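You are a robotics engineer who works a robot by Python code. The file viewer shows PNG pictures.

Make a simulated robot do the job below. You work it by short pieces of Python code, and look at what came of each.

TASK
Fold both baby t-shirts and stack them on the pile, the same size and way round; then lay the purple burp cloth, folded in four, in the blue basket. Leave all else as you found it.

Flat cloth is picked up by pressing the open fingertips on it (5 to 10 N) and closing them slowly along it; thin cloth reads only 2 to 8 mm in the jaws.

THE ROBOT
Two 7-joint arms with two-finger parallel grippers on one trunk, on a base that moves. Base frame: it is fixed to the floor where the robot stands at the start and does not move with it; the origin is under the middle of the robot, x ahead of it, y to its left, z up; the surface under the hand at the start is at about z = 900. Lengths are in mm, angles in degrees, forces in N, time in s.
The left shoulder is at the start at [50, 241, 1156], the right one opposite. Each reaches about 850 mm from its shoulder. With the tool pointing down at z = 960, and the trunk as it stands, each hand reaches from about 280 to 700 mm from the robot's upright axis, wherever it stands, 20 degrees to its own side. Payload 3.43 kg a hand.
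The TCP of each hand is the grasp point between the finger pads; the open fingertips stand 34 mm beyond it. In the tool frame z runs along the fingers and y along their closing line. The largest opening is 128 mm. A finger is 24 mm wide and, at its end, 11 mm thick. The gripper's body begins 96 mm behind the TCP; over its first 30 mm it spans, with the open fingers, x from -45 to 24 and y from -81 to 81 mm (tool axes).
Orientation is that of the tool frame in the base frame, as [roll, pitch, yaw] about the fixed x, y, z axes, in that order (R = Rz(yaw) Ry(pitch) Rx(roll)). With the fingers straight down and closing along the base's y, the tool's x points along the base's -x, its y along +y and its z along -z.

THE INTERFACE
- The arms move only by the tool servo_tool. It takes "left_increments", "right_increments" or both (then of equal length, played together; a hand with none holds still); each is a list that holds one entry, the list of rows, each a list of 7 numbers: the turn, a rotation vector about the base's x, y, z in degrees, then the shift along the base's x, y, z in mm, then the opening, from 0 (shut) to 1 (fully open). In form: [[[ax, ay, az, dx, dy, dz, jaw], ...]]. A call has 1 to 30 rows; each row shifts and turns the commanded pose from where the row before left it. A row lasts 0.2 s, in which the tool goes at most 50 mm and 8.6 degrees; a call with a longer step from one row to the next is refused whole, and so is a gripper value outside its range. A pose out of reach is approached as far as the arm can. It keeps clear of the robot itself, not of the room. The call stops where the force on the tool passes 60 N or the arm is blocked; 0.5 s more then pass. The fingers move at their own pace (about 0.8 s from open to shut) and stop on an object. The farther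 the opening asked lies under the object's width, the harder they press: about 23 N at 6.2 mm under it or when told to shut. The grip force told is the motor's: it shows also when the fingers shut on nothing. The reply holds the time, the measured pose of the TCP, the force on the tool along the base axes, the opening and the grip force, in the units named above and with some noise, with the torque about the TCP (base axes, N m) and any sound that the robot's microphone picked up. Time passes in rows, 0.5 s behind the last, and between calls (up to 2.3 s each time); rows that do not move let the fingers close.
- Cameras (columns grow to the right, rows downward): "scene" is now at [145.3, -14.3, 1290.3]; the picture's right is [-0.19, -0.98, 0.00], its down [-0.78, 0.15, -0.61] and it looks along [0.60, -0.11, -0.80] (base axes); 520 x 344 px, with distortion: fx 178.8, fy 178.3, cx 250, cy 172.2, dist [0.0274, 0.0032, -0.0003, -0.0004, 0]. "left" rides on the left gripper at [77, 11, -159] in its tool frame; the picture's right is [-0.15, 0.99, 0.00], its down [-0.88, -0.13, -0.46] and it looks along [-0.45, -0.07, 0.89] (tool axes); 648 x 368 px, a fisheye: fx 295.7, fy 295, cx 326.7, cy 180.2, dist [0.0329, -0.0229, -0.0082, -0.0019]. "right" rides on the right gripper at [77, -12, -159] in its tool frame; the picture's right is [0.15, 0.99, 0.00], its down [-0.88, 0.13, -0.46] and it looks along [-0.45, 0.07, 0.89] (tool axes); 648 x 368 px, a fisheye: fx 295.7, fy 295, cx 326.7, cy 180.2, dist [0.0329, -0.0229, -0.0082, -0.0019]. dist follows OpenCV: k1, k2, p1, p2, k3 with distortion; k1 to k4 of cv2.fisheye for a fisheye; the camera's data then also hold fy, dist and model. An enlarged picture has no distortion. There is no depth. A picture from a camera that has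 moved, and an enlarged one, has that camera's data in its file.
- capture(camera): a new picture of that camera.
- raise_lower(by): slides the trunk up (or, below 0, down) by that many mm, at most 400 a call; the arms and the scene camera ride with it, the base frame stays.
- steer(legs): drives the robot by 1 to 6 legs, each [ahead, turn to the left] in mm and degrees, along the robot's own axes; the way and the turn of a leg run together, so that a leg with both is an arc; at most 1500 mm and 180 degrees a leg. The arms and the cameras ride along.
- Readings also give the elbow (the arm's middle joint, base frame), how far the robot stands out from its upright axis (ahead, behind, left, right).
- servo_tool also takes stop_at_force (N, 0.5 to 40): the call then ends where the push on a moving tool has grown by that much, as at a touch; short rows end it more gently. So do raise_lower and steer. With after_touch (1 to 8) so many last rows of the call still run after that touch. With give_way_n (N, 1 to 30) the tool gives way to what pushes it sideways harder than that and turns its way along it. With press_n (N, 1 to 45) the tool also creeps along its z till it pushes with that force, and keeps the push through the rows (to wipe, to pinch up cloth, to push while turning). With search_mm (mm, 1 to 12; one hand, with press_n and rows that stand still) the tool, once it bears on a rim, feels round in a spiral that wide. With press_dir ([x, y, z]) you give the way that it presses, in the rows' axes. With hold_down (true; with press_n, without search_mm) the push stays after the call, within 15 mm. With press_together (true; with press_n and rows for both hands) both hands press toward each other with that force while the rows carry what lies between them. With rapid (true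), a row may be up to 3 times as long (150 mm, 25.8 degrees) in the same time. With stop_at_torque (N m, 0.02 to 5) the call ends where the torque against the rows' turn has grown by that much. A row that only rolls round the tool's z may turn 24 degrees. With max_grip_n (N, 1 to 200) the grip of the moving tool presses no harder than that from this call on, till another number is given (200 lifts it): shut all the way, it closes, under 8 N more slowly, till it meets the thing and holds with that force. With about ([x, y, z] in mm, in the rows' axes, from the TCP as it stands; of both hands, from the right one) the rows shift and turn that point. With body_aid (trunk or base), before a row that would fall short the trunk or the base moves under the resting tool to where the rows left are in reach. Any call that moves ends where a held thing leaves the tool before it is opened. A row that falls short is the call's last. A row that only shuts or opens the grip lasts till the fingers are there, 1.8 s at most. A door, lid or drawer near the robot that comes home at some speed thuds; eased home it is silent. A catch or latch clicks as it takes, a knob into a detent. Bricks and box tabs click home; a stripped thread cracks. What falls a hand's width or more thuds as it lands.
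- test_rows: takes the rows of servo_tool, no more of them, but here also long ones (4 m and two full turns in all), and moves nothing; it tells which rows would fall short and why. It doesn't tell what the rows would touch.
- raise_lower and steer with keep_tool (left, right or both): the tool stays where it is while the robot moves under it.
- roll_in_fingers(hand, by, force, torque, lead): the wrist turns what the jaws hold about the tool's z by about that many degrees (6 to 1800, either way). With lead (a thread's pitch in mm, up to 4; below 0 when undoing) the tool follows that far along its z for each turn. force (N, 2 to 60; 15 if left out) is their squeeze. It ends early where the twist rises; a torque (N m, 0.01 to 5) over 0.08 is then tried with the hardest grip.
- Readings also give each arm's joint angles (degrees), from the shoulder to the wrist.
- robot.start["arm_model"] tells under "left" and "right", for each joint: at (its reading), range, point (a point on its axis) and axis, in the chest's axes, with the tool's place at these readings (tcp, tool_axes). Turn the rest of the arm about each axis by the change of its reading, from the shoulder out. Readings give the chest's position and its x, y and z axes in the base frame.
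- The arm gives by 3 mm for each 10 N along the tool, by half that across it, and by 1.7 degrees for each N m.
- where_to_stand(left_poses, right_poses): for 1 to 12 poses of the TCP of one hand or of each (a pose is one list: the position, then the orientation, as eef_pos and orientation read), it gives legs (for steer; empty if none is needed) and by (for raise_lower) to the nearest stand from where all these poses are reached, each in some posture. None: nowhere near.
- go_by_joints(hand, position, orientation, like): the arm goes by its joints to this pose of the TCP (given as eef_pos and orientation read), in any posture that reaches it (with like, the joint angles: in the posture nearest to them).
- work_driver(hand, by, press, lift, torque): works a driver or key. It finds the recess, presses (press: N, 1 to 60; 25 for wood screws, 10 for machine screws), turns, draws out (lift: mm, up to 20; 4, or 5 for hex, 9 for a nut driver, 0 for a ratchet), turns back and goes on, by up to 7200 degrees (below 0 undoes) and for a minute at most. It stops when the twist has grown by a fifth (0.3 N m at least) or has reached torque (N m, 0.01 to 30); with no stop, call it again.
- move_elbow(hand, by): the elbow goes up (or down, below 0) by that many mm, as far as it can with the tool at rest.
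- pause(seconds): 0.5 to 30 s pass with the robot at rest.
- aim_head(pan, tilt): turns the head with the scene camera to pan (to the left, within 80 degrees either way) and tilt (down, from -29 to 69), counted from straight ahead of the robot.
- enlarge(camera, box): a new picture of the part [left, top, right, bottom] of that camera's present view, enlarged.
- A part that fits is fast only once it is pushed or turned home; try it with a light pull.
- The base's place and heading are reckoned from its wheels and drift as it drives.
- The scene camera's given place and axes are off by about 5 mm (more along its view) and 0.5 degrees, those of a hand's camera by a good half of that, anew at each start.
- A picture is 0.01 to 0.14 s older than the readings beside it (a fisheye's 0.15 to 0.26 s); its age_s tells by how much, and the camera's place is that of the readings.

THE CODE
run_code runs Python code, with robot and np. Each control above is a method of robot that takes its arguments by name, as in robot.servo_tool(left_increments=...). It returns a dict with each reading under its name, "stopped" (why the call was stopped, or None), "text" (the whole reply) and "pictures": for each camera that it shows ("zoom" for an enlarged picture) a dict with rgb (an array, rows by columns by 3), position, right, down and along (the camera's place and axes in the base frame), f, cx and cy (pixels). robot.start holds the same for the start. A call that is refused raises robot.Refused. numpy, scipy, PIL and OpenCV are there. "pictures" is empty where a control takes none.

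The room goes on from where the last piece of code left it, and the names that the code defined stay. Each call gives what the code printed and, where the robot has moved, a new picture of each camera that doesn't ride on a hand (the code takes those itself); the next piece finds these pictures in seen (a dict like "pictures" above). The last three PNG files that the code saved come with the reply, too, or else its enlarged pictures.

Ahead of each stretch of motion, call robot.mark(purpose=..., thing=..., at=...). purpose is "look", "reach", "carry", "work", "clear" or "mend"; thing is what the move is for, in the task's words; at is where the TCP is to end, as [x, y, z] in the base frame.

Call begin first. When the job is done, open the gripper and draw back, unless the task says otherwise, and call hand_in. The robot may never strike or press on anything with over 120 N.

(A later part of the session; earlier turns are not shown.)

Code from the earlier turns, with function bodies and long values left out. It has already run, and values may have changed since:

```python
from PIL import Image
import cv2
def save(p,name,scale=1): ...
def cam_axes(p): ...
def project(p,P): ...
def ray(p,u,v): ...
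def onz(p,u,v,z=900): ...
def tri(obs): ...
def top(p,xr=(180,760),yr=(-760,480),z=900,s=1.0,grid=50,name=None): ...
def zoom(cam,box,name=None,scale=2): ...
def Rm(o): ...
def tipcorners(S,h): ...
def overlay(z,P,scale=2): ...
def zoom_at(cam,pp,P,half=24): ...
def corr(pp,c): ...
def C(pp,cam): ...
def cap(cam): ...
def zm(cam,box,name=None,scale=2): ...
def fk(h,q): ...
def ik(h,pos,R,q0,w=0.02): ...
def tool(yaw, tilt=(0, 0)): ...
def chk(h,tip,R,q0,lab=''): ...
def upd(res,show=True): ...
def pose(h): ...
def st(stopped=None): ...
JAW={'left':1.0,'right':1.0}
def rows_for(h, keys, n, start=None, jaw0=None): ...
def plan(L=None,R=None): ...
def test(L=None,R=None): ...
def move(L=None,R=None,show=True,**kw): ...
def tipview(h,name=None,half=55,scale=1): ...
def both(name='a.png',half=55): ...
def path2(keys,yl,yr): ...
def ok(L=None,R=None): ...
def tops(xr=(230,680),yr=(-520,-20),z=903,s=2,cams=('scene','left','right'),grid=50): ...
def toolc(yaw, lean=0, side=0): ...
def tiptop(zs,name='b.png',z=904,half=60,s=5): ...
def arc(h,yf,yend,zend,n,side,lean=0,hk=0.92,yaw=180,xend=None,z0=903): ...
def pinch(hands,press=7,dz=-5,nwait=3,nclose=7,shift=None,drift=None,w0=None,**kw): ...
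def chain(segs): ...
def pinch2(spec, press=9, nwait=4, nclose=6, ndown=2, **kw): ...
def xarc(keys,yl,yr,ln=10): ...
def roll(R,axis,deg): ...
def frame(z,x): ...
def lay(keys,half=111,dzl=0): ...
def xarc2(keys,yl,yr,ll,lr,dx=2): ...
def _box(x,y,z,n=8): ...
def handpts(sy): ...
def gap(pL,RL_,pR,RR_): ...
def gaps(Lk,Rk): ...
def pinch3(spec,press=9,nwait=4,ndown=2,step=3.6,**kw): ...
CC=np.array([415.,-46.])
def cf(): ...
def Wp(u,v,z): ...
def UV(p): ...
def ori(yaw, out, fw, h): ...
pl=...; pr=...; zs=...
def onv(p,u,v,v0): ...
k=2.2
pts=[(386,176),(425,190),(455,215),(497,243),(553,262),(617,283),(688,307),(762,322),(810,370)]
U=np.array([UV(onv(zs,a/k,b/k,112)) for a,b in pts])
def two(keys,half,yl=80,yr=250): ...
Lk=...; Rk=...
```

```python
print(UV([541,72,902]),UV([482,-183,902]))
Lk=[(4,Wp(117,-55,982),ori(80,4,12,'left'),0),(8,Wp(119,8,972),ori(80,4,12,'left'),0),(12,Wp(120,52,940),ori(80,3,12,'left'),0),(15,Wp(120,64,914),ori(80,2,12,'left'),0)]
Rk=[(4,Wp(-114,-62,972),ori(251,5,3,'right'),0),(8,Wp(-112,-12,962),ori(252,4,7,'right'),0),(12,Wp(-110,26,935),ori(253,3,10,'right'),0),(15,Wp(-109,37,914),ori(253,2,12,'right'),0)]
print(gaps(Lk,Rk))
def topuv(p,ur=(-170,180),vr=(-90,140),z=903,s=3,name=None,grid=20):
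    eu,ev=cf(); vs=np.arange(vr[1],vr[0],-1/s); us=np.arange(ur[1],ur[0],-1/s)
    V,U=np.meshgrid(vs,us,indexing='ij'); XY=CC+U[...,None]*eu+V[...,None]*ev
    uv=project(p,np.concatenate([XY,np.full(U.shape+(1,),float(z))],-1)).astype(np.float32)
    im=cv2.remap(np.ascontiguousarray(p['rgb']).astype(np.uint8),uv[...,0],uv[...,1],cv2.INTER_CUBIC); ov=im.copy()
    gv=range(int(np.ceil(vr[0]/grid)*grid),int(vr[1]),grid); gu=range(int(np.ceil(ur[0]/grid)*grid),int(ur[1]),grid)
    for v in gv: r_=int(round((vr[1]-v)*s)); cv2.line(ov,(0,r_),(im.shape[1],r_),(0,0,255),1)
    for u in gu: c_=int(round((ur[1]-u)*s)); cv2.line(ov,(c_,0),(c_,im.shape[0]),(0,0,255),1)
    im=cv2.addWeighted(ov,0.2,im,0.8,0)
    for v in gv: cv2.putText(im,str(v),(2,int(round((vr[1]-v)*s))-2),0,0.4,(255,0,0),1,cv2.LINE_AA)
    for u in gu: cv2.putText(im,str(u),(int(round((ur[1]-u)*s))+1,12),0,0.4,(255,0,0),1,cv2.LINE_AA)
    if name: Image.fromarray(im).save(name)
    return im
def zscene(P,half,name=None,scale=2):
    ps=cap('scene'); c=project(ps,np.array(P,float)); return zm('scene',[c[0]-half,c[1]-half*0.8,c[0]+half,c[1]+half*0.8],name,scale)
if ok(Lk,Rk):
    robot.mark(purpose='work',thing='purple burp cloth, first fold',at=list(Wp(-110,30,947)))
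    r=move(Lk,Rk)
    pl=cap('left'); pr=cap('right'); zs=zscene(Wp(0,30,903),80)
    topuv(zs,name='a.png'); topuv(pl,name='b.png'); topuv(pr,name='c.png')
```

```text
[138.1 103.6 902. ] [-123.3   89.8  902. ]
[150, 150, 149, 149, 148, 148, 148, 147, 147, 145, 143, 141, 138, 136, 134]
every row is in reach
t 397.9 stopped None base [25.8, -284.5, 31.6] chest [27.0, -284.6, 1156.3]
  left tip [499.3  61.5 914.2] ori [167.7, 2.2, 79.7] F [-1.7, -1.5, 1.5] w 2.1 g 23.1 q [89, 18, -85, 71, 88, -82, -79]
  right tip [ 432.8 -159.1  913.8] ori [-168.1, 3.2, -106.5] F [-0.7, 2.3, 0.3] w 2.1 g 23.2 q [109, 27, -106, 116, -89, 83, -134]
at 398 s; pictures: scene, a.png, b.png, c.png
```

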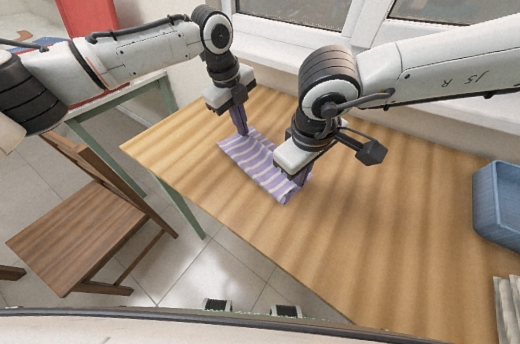

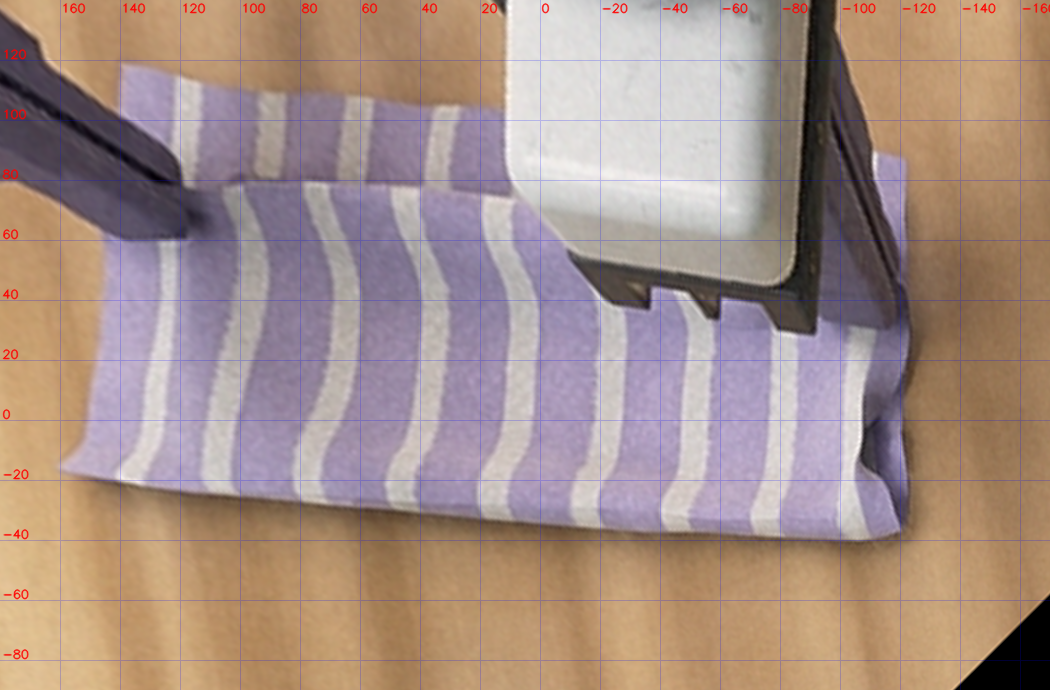

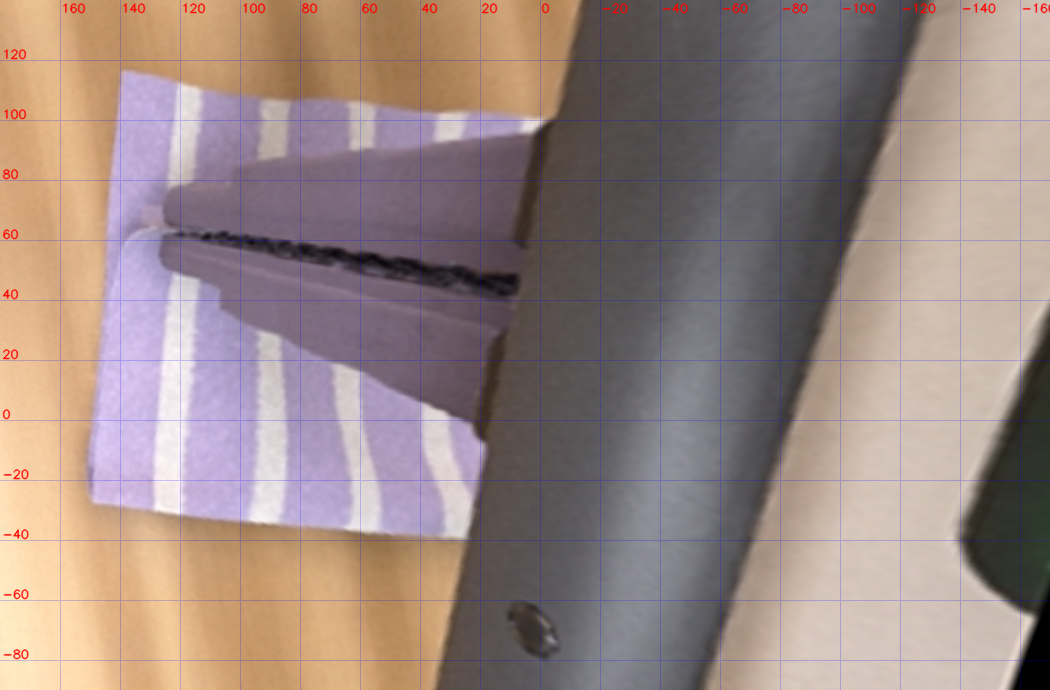

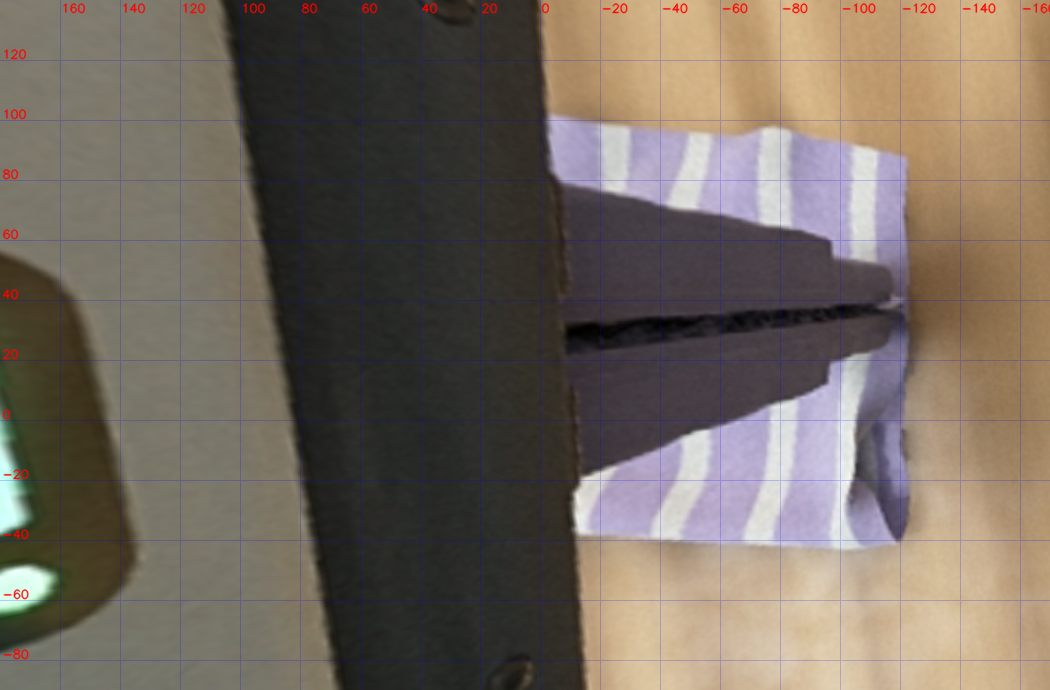

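```python
Lk=[(3,Wp(121,79,910),ori(78,1,12,'left'),0),(5,Wp(121,84,910),ori(78,1,12,'left'),13),(8,Wp(121,92,912),ori(78,1,12,'left'),28),(10,Wp(120,98,935),ori(80,1,10,'left'),32),(14,Wp(105,80,990),ori(92,3,6,'left'),40)]
Rk=[(3,Wp(-109,39,910),ori(253,1,12,'right'),0),(5,Wp(-109,44,910),ori(253,1,12,'right'),13),(8,Wp(-109,57,913),ori(253,1,12,'right'),38),(10,Wp(-110,63,935),ori(251,1,10,'right'),40),(14,Wp(-110,70,990),ori(232,3,6,'right'),40)]
if ok(Lk,Rk):
    robot.mark(purpose='clear',thing='purple burp cloth',at=list(Wp(-112,66,1024)))
    r=move(Lk,Rk)
    pl=cap('left'); pr=cap('right'); zs=zscene(Wp(0,30,903),80,'a.png')
    topuv(pl,name='b.png'); topuv(pr,name='c.png')
```

```text
every row is in reach
t 401.1 stopped None base [25.8, -284.5, 31.6] chest [27.0, -284.4, 1155.9]
  left tip [512.   43.5 990.6] ori [175.0, 4.2, 91.9] F [-0.1, -0.8, 0.7] w 39.6 g 0.0 q [98, 6, -83, 52, 94, -95, -72]
  right tip [ 465.  -166.6  990.4] ori [-176.2, 5.4, -128.2] F [-0.1, 1.2, -1.8] w 40.9 g 0.0 q [115, 34, -101, 108, -76, 87, -128]
at 401 s; pictures: scene, a.png, b.png, c.png
```

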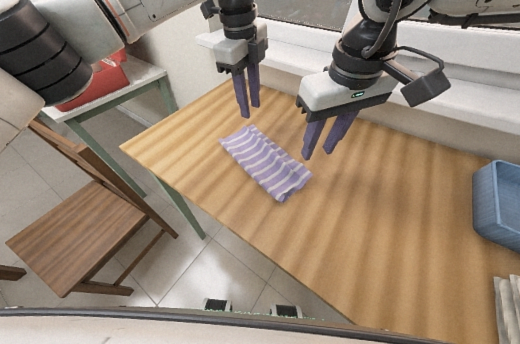

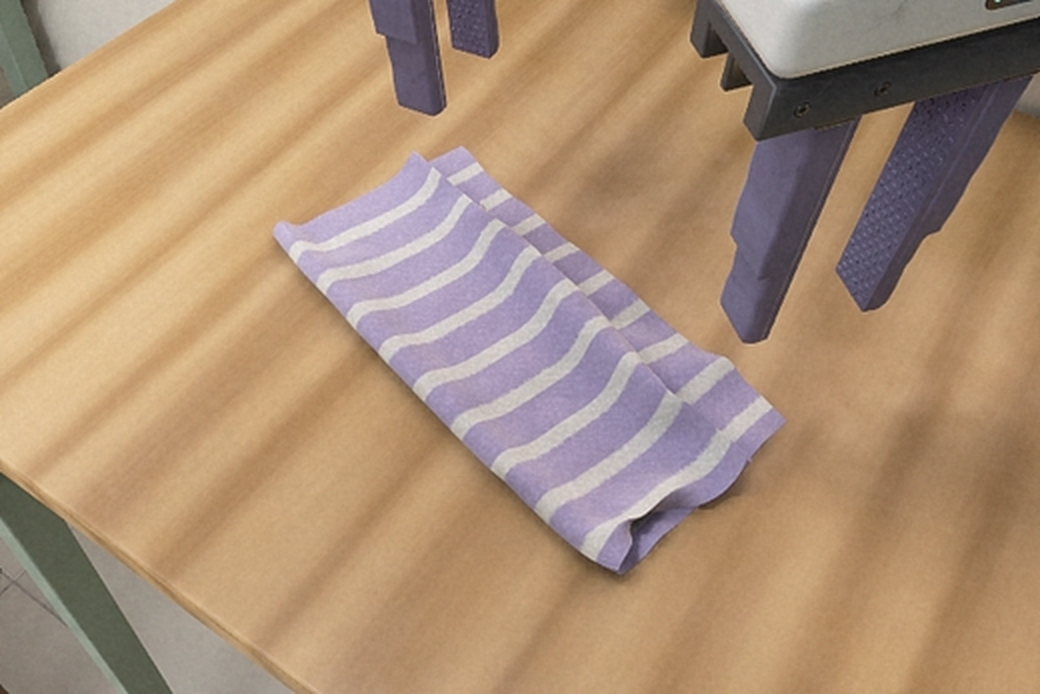

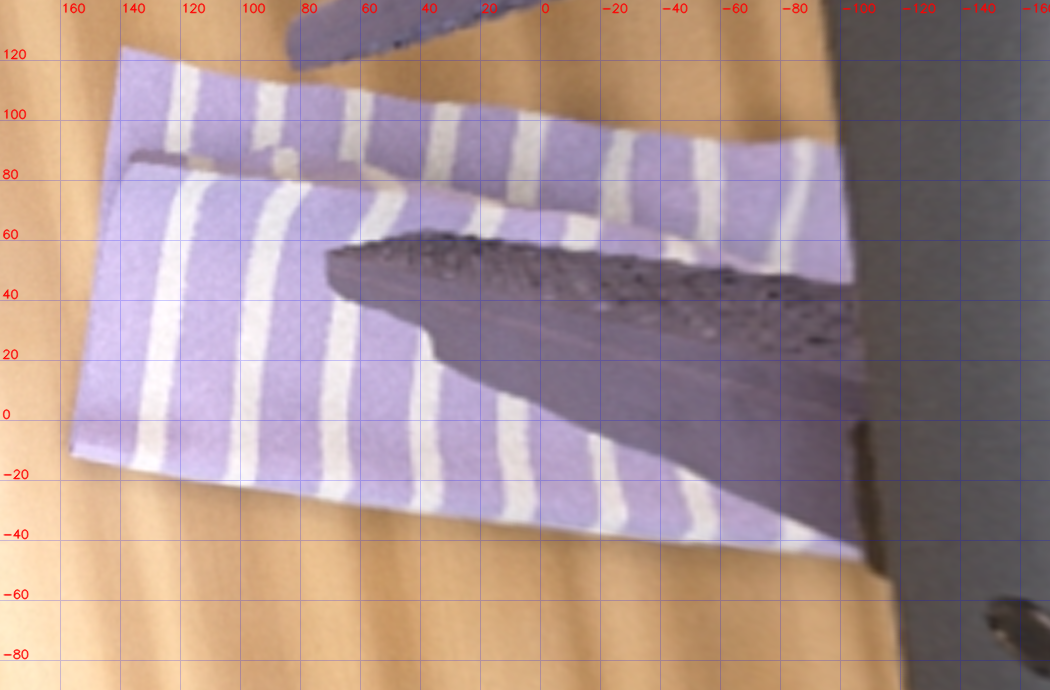

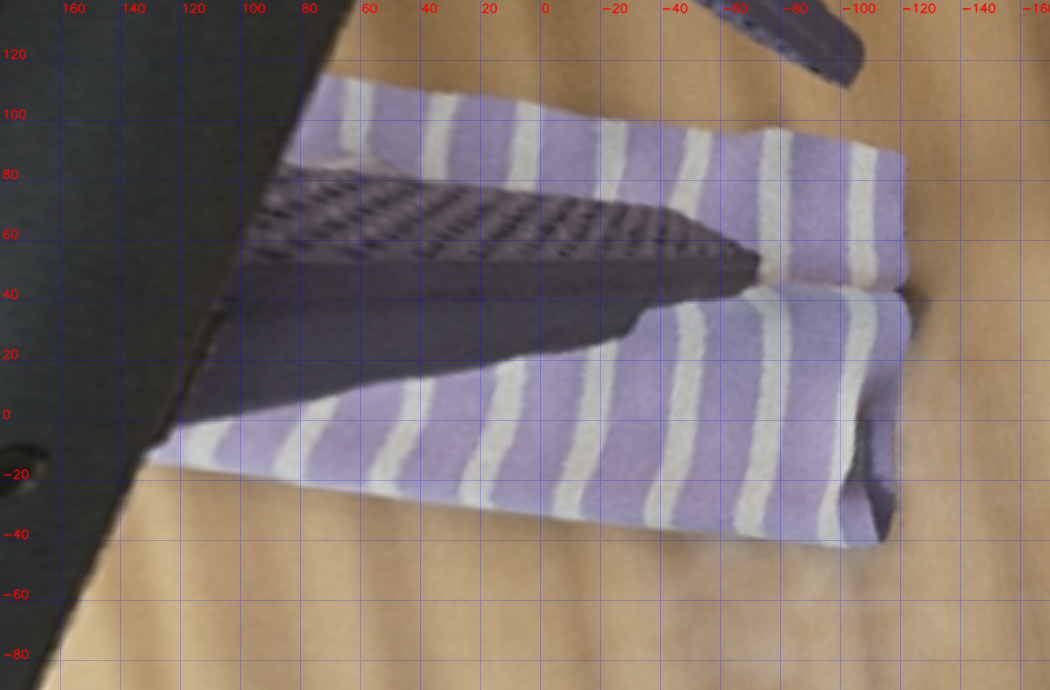

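```python
c=project(pl,np.array(Wp(110,80,908))); zl=zm('left',[c[0]-60,c[1]-60,c[0]+60,c[1]+60],'a.png',1.5)
c=project(pr,np.array(Wp(-100,35,908))); zr=zm('right',[c[0]-60,c[1]-60,c[0]+60,c[1]+60],'b.png',1.5)
zs2=zscene(Wp(-90,25,908),30,'c.png',2)
```

```text
at 401 s; pictures: a.png, b.png, c.png
```

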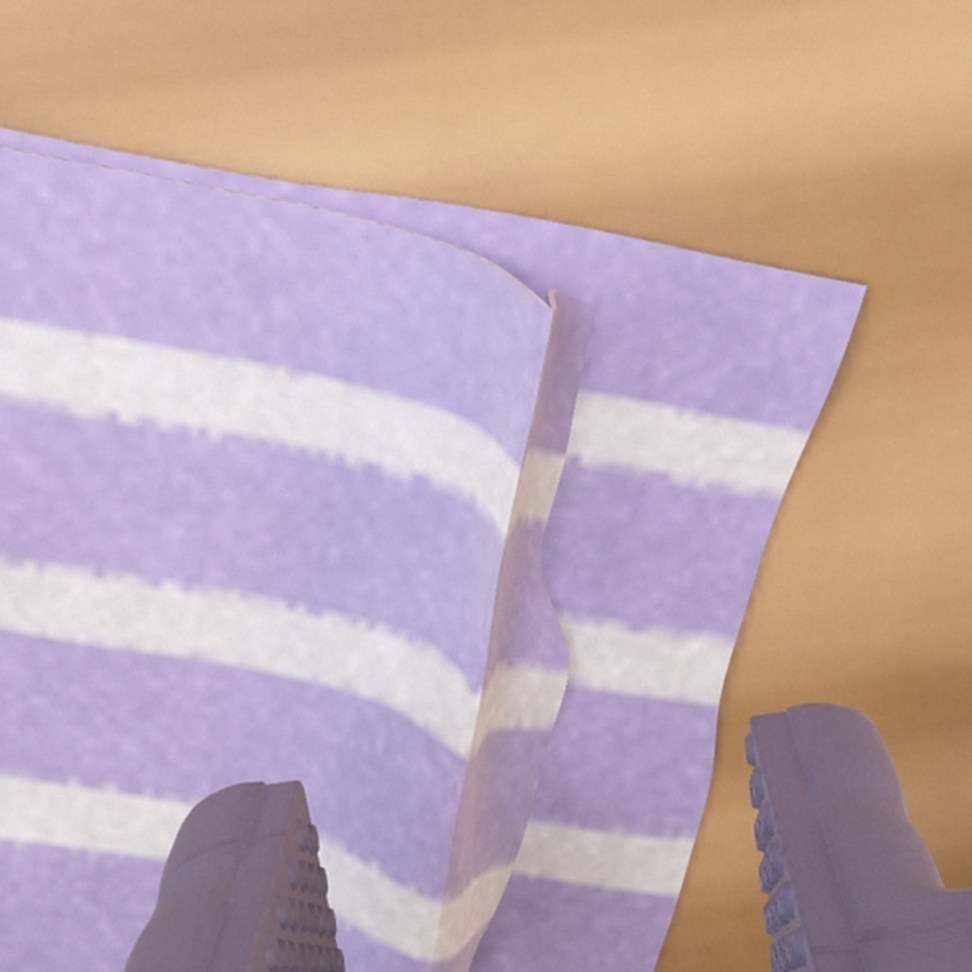

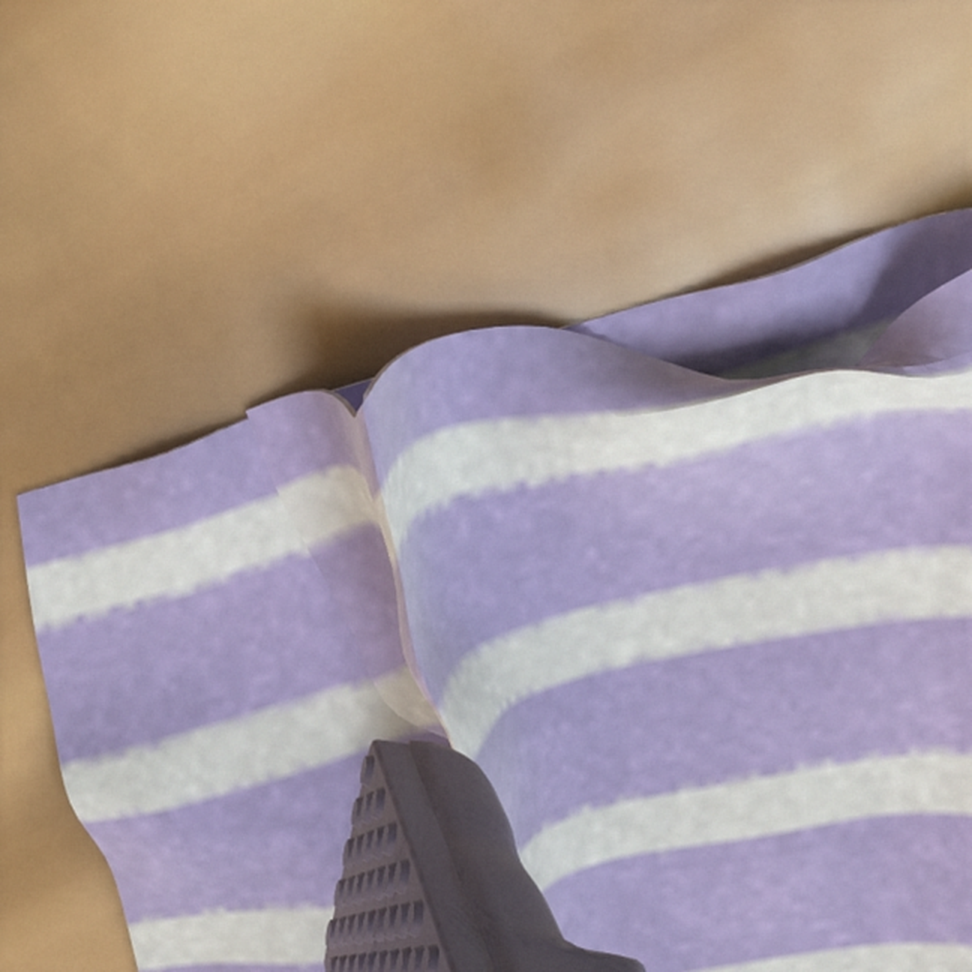

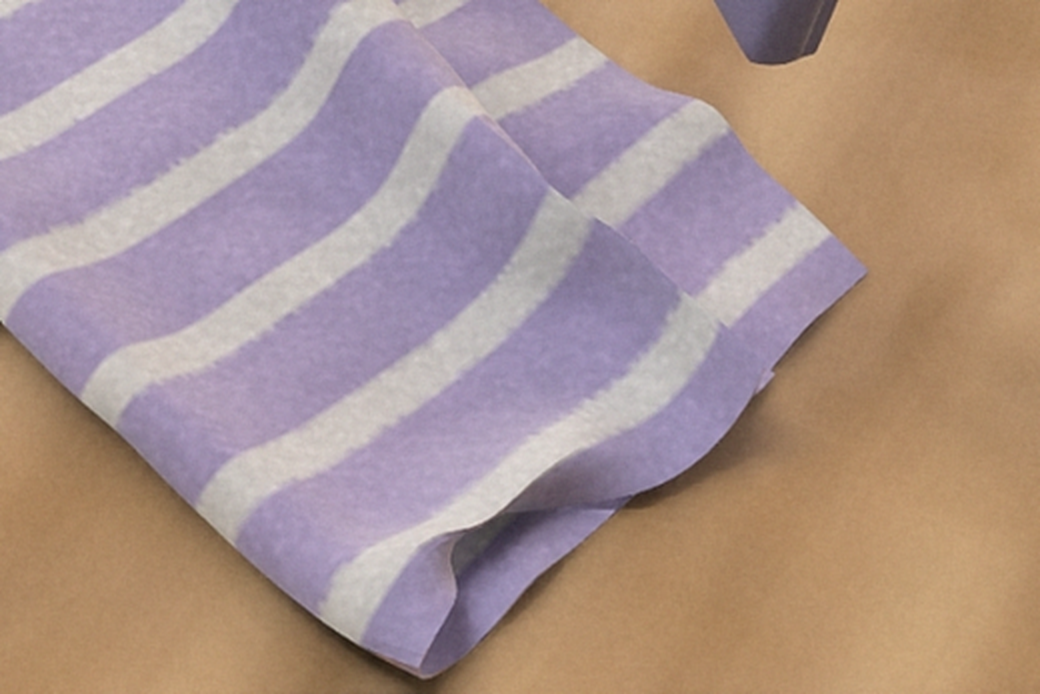

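```python
zs3=zscene(Wp(75,75,908),30,'a.png',2)
c=project(pr,np.array(Wp(-10,60,908))); print(c); zr2=zm('right',[c[0]-70,c[1]-70,c[0]+70,c[1]+70],'b.png',1.5)
c=project(pl,np.array(Wp(20,70,908))); print(c); zl2=zm('left',[c[0]-70,c[1]-70,c[0]+70,c[1]+70],'c.png',1.5)
```

```text
[374.8  193.48]
[307.22 192.27]
at 401 s; pictures: a.png, b.png, c.png
```

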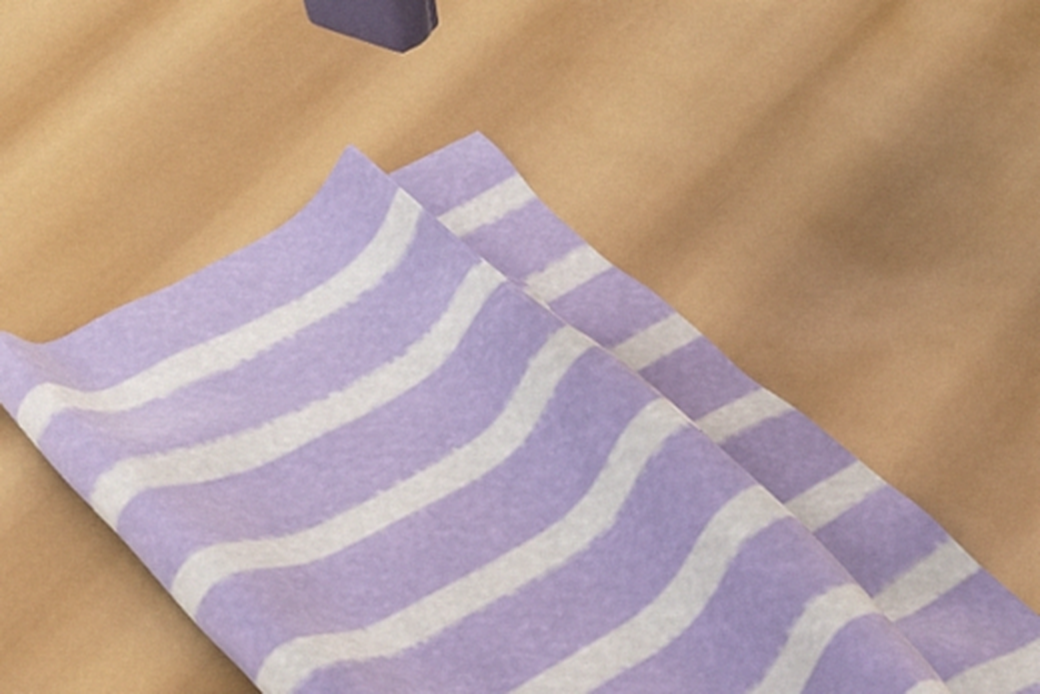

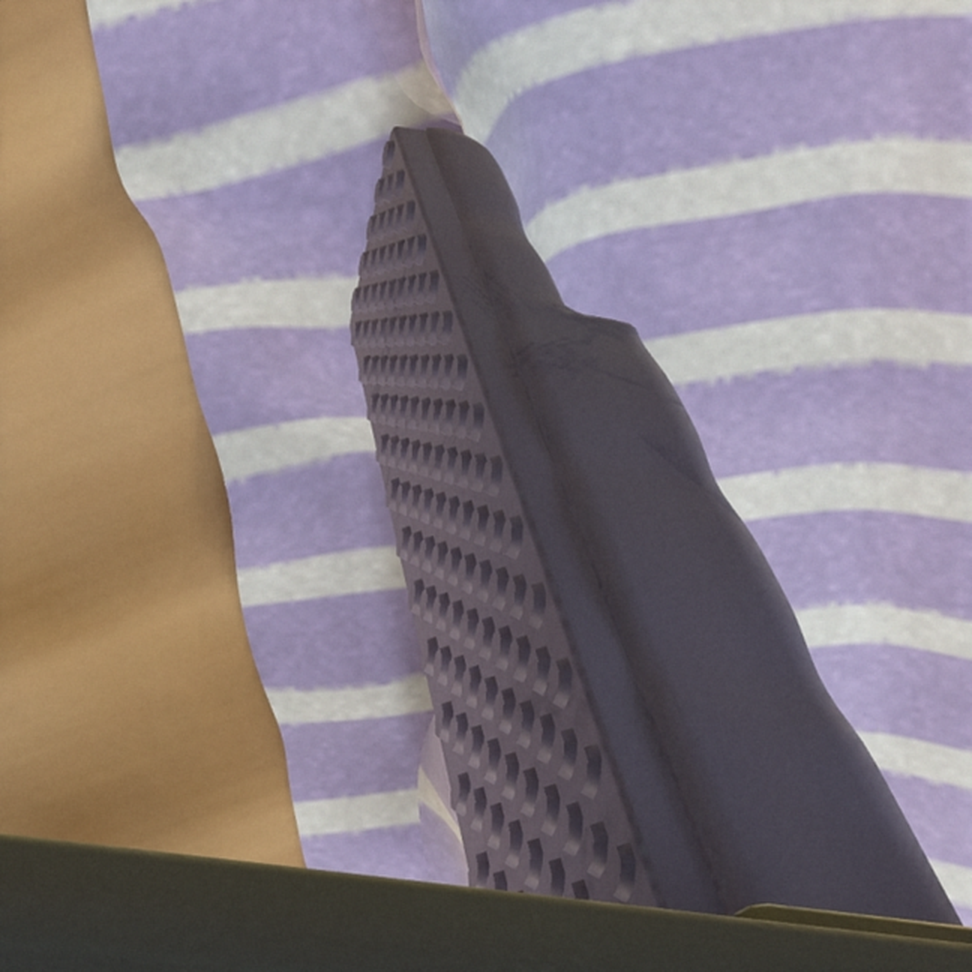

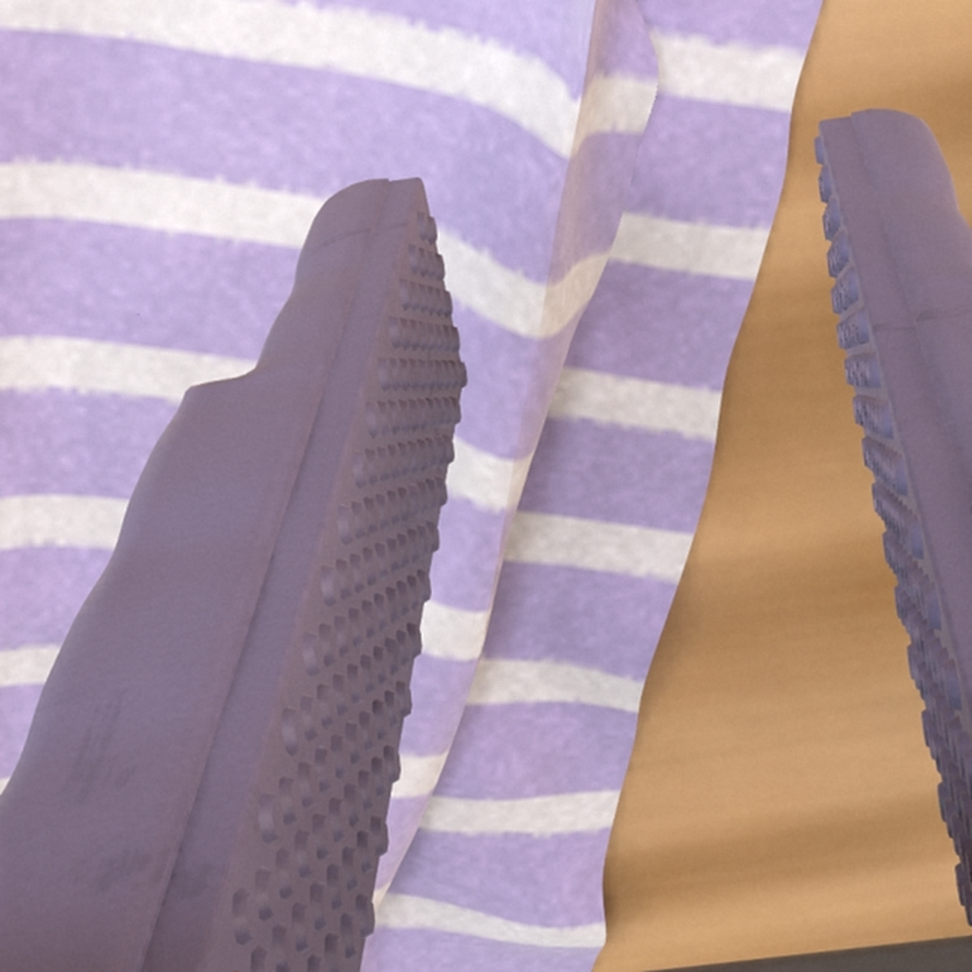

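```python
for n,o in {'crest s9':[(zs3,412/2,200/2),(zl,512/1.5,505/1.5)],'crest s8':[(zs3,492/2,270/2),(zl,475/1.5,725/1.5)],'crest corner':[(zs3,351/2,146/2),(zl,552/1.5,309/1.5)],
  'crest R s1':[(zs2,703/2,308/2),(zr,388/1.5,520/1.5)],'crest R s2':[(zs2,572/2,203/2),(zr,452/1.5,735/1.5)],'tail corner R':[(zs2,774/2,373/2),(zr,247/1.5,412/1.5)]}.items():
    X,e=tri(o); print(n,UV(X),np.round(e,1))
print('tail L',[UV(onz(zl,a/1.5,b/1.5,903)) for a,b in[(557,291),(578,400),(545,540),(568,650),(558,720),(520,860)]])
print('tail R',[UV(onz(zr,a/1.5,b/1.5,903)) for a,b in[(247,412),(280,490),(310,550),(372,680),(410,725)]])
pLh=Wp(83,71,935); pRh=Wp(-104,35,935)
Lk=[(3,Wp(92,74,965),toolc(82,0,2),30),(6,pLh,toolc(73,0,0),26)]
Rk=[(3,Wp(-106,50,965),toolc(243,0,-2),30),(6,pRh,toolc(252,0,0),26)]
print(gaps(Lk,Rk)); print(ok(Lk,Rk))
```

```text
crest s9 [115.7  81.5 921.9] [0.5 0.5]
crest s8 [ 87.8  78.2 921.5] [0. 0.]
crest corner [138.3  84.8 921.8] [0.6 0.6]
crest R s1 [-110.6   41.7  926. ] [0.6 0.6]
crest R s2 [-82.5  41.7 929.2] [0.2 0.2]
tail corner R [-122.2   56.   903.1] [0.5 0.5]
tail L [array([136.8,  87. , 903. ]), array([123.8,  90.5, 903. ]), array([105.8,  87.6, 903. ]), array([ 91.1,  91.7, 903. ]), array([ 81.2,  91.1, 903. ]), array([ 60.2,  87.3, 903. ])]
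tail R [array([-121.6,   56. ,  903. ]), array([-110.7,   55.2,  903. ]), array([-101.8,   53.9,  903. ]), array([-81.8,  51.4, 903. ]), array([-73.9,  48.3, 903. ])]
[86, 82, 81, 83, 81, 80]
every row is in reach
True
at 401 s; pictures: scene
```

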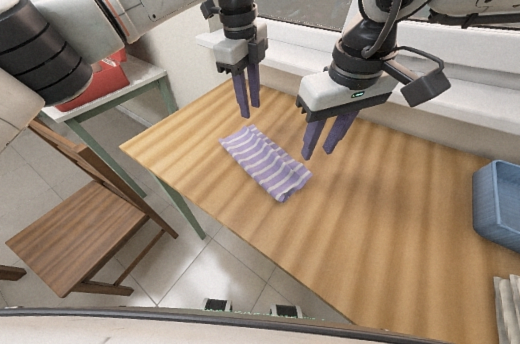

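```python
RLs=toolc(73,0,-0.2); RRs=toolc(253,0,0.2)
pL=Wp(84,70,908); pR=Wp(-107,33,908)
Lk=[(3,Wp(90,73,965),toolc(82,0,2),28),(6,Wp(84,70,932),RLs,26),(9,pL,RLs,26)]
Rk=[(3,Wp(-107,45,965),toolc(243,0,-2),28),(6,Wp(-107,33,935),RRs,26),(9,pR,RRs,26)]
if ok(Lk,Rk):
    robot.mark(purpose='mend',thing='purple burp cloth, curled edge',at=list(Wp(-107,33,937)))
    r=move(Lk,Rk)
    a,b=both('a.png',half=70)
```

```text
every row is in reach
t 403.6 stopped None base [25.8, -284.5, 31.6] chest [27.0, -284.6, 1155.1]
  left tip [498.1  24.8 907.4] ori [-179.8, -0.3, 72.9] F [0.0, -1.1, 0.5] w 27.6 g 0.0 q [91, 3, -87, 55, 89, -93, -87]
  right tip [ 428.3 -157.5  907.1] ori [179.8, 0.0, -106.7] F [1.2, 1.1, 0.1] w 25.3 g 0.1 q [105, 31, -103, 109, -80, 81, -146]
at 404 s; pictures: scene, a.png
```

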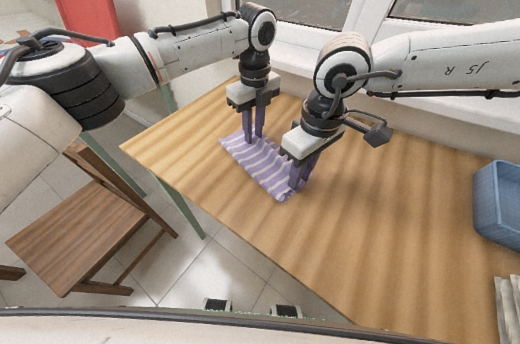

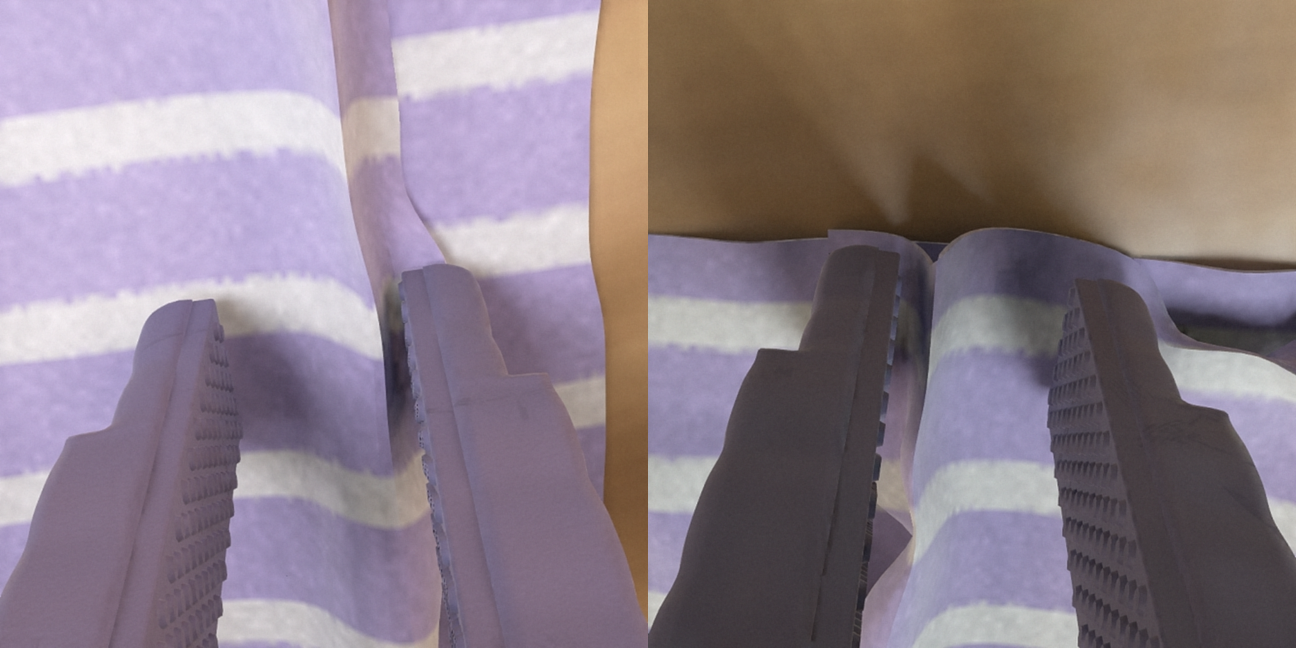

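```python
dvec=np.array([np.cos(np.radians(-17)),np.sin(np.radians(-17)),0])
def spread(w0,w1,n,z):
    rows=[[0,0,0,0,0,z,w0/128]]+[[0,0,0,0,0,0,w0/128]]*3
    for i in range(1,n+1):
        d=dvec*(w1-w0)/2/n; rows.append([0,0,0,float(d[0]),float(d[1]),0,(w0+(w1-w0)*i/n)/128])
    return rows
robot.mark(purpose='mend',thing='purple burp cloth, curled edge',at=list(Wp(-109,49,937)))
r=robot.servo_tool(left_increments=[spread(26,54,8,-4)],right_increments=[spread(26,60,8,-4)],press_n=5); JAW['left']=54/128; JAW['right']=60/128; upd(r,True)
a,b=both('a.png',half=95)
zs=zscene(Wp(0,30,903),80,'b.png')
```

```text
t 406.4 stopped None base [25.8, -284.5, 31.6] chest [26.2, -284.8, 1155.1]
  left tip [512.1  20.6 902.7] ori [180.0, 0.0, 73.1] F [-2.8, -1.3, 5.4] w 53.6 g 0.0 q [90, -1, -87, 48, 88, -93, -90]
  right tip [ 443.2 -161.5  901.9] ori [179.9, 0.5, -106.7] F [-2.0, 1.4, 4.9] w 59.1 g 0.2 q [104, 33, -104, 108, -81, 80, -149]
at 406 s; pictures: scene, a.png, b.png
```

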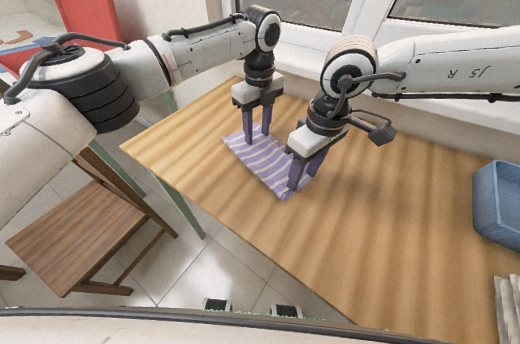

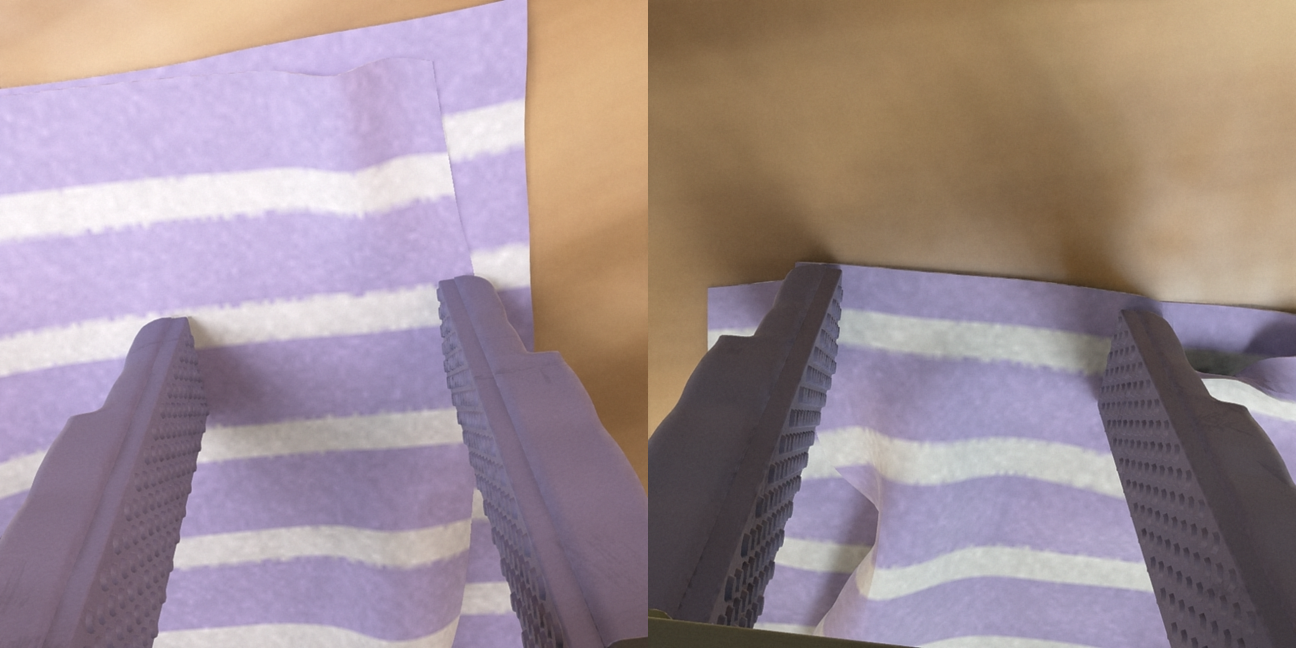

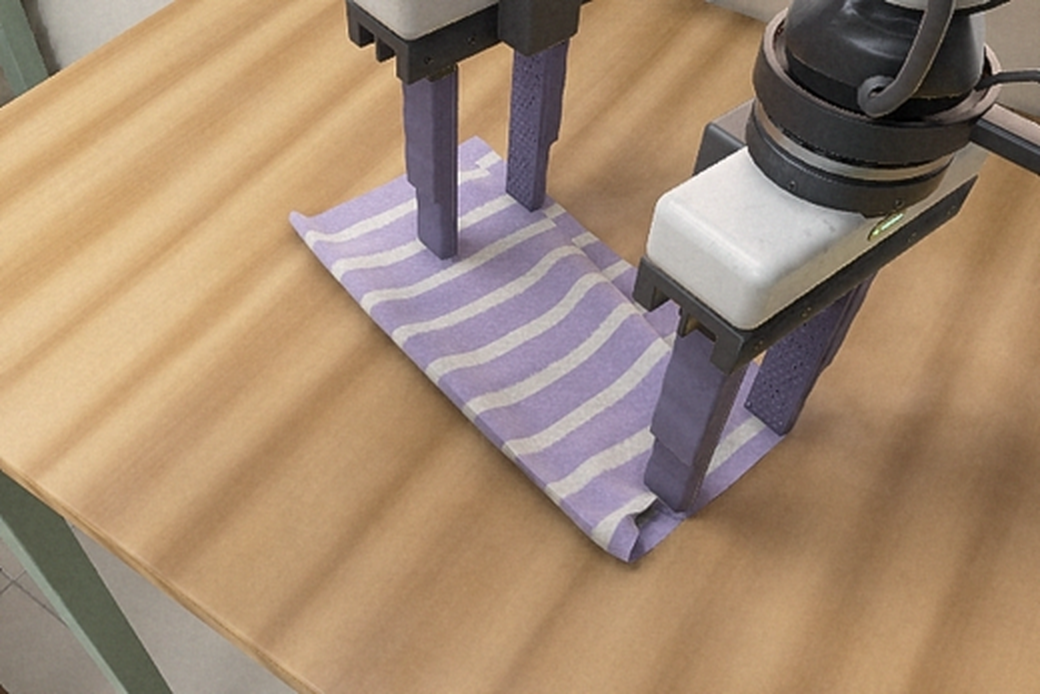

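```python
pl=cap('left'); pr=cap('right')
topuv(pl,name='a.png'); topuv(pr,name='b.png')
Image.fromarray(np.vstack([pl['rgb'],pr['rgb']]).astype(np.uint8)).resize((972,1104),Image.LANCZOS).save('c.png')
```

```text
at 406 s; pictures: a.png, b.png, c.png
```

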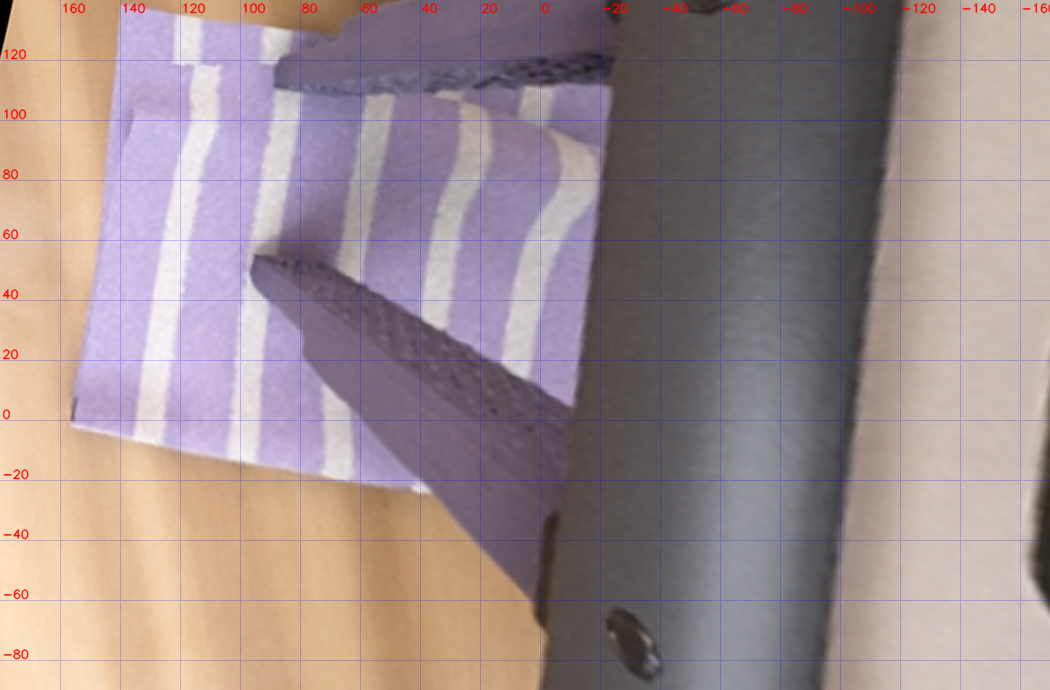

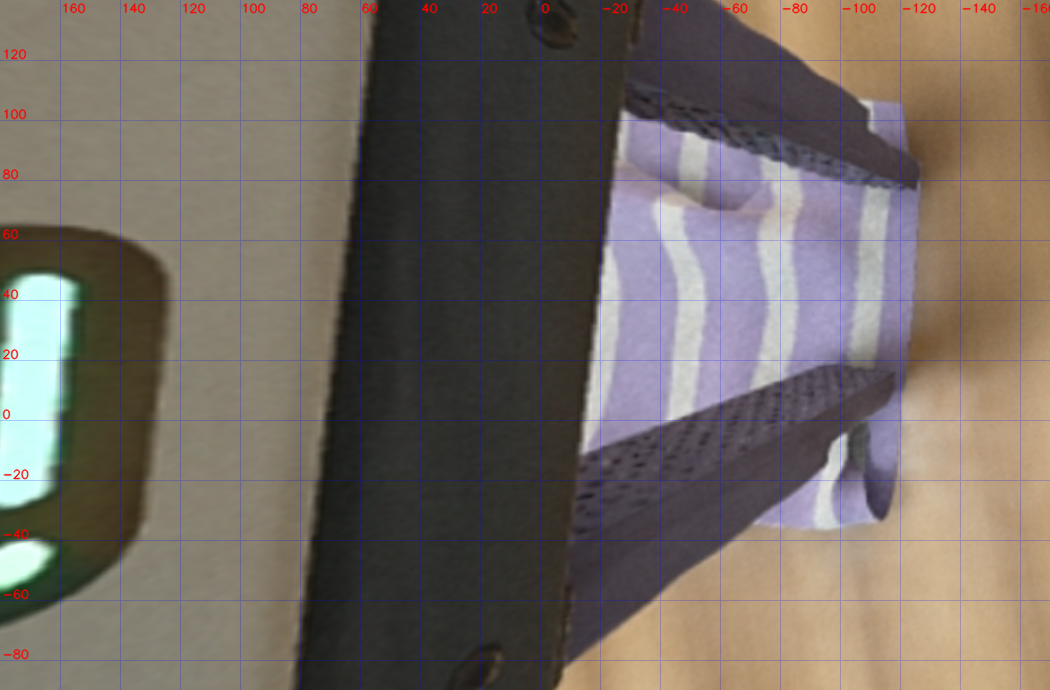

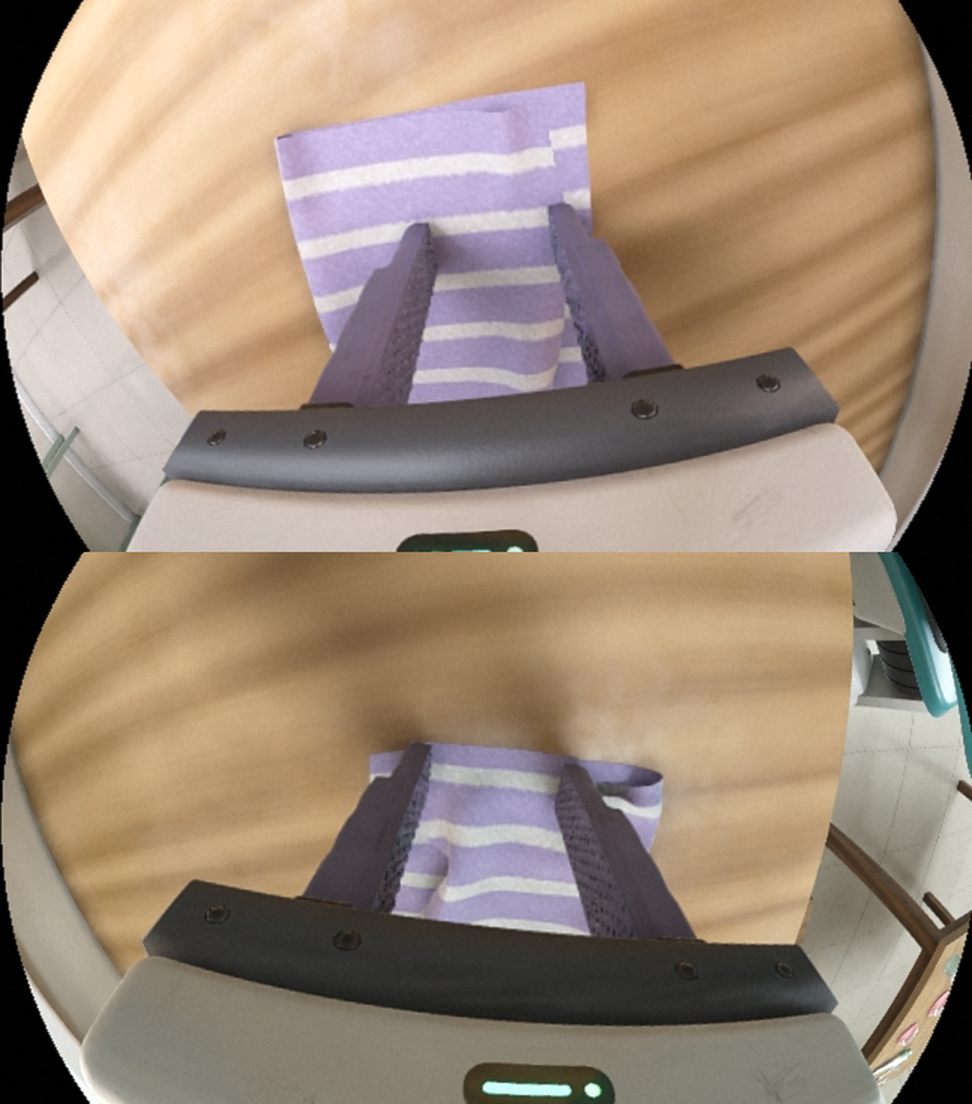

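```python
uvec=np.array([np.cos(np.radians(73)),np.sin(np.radians(73)),0])
def pull(sg,d,n,w): 
    s=uvec*sg*d/n; return [[0,0,0,0,0,0,w/128]]+[[0,0,0,float(s[0]),float(s[1]),0,w/128]]*n
robot.mark(purpose='mend',thing='purple burp cloth, curled edge',at=list(Wp(-114,50,937)))
r=robot.servo_tool(left_increments=[pull(1,11,5,54)],right_increments=[pull(-1,5,5,60)],press_n=6); upd(r,True)
pl=cap('left'); pr=cap('right')
Image.fromarray(np.vstack([pl['rgb'],pr['rgb']]).astype(np.uint8)).resize((972,1104),Image.LANCZOS).save('c.png')
zs=zscene(Wp(0,30,903),80,'b.png')
```

```text
t 408.1 stopped None base [25.8, -284.5, 31.6] chest [26.3, -284.9, 1155.1]
  left tip [515.   29.1 902.6] ori [179.9, 0.3, 72.9] F [-1.8, -4.0, 6.2] w 53.8 g 0.1 q [90, -1, -86, 45, 88, -93, -92]
  right tip [ 443.1 -165.5  901.8] ori [179.9, 0.8, -106.7] F [0.9, 4.7, 6.1] w 59.3 g 0.1 q [104, 34, -104, 109, -81, 80, -148]
at 408 s; pictures: scene, c.png, b.png
```

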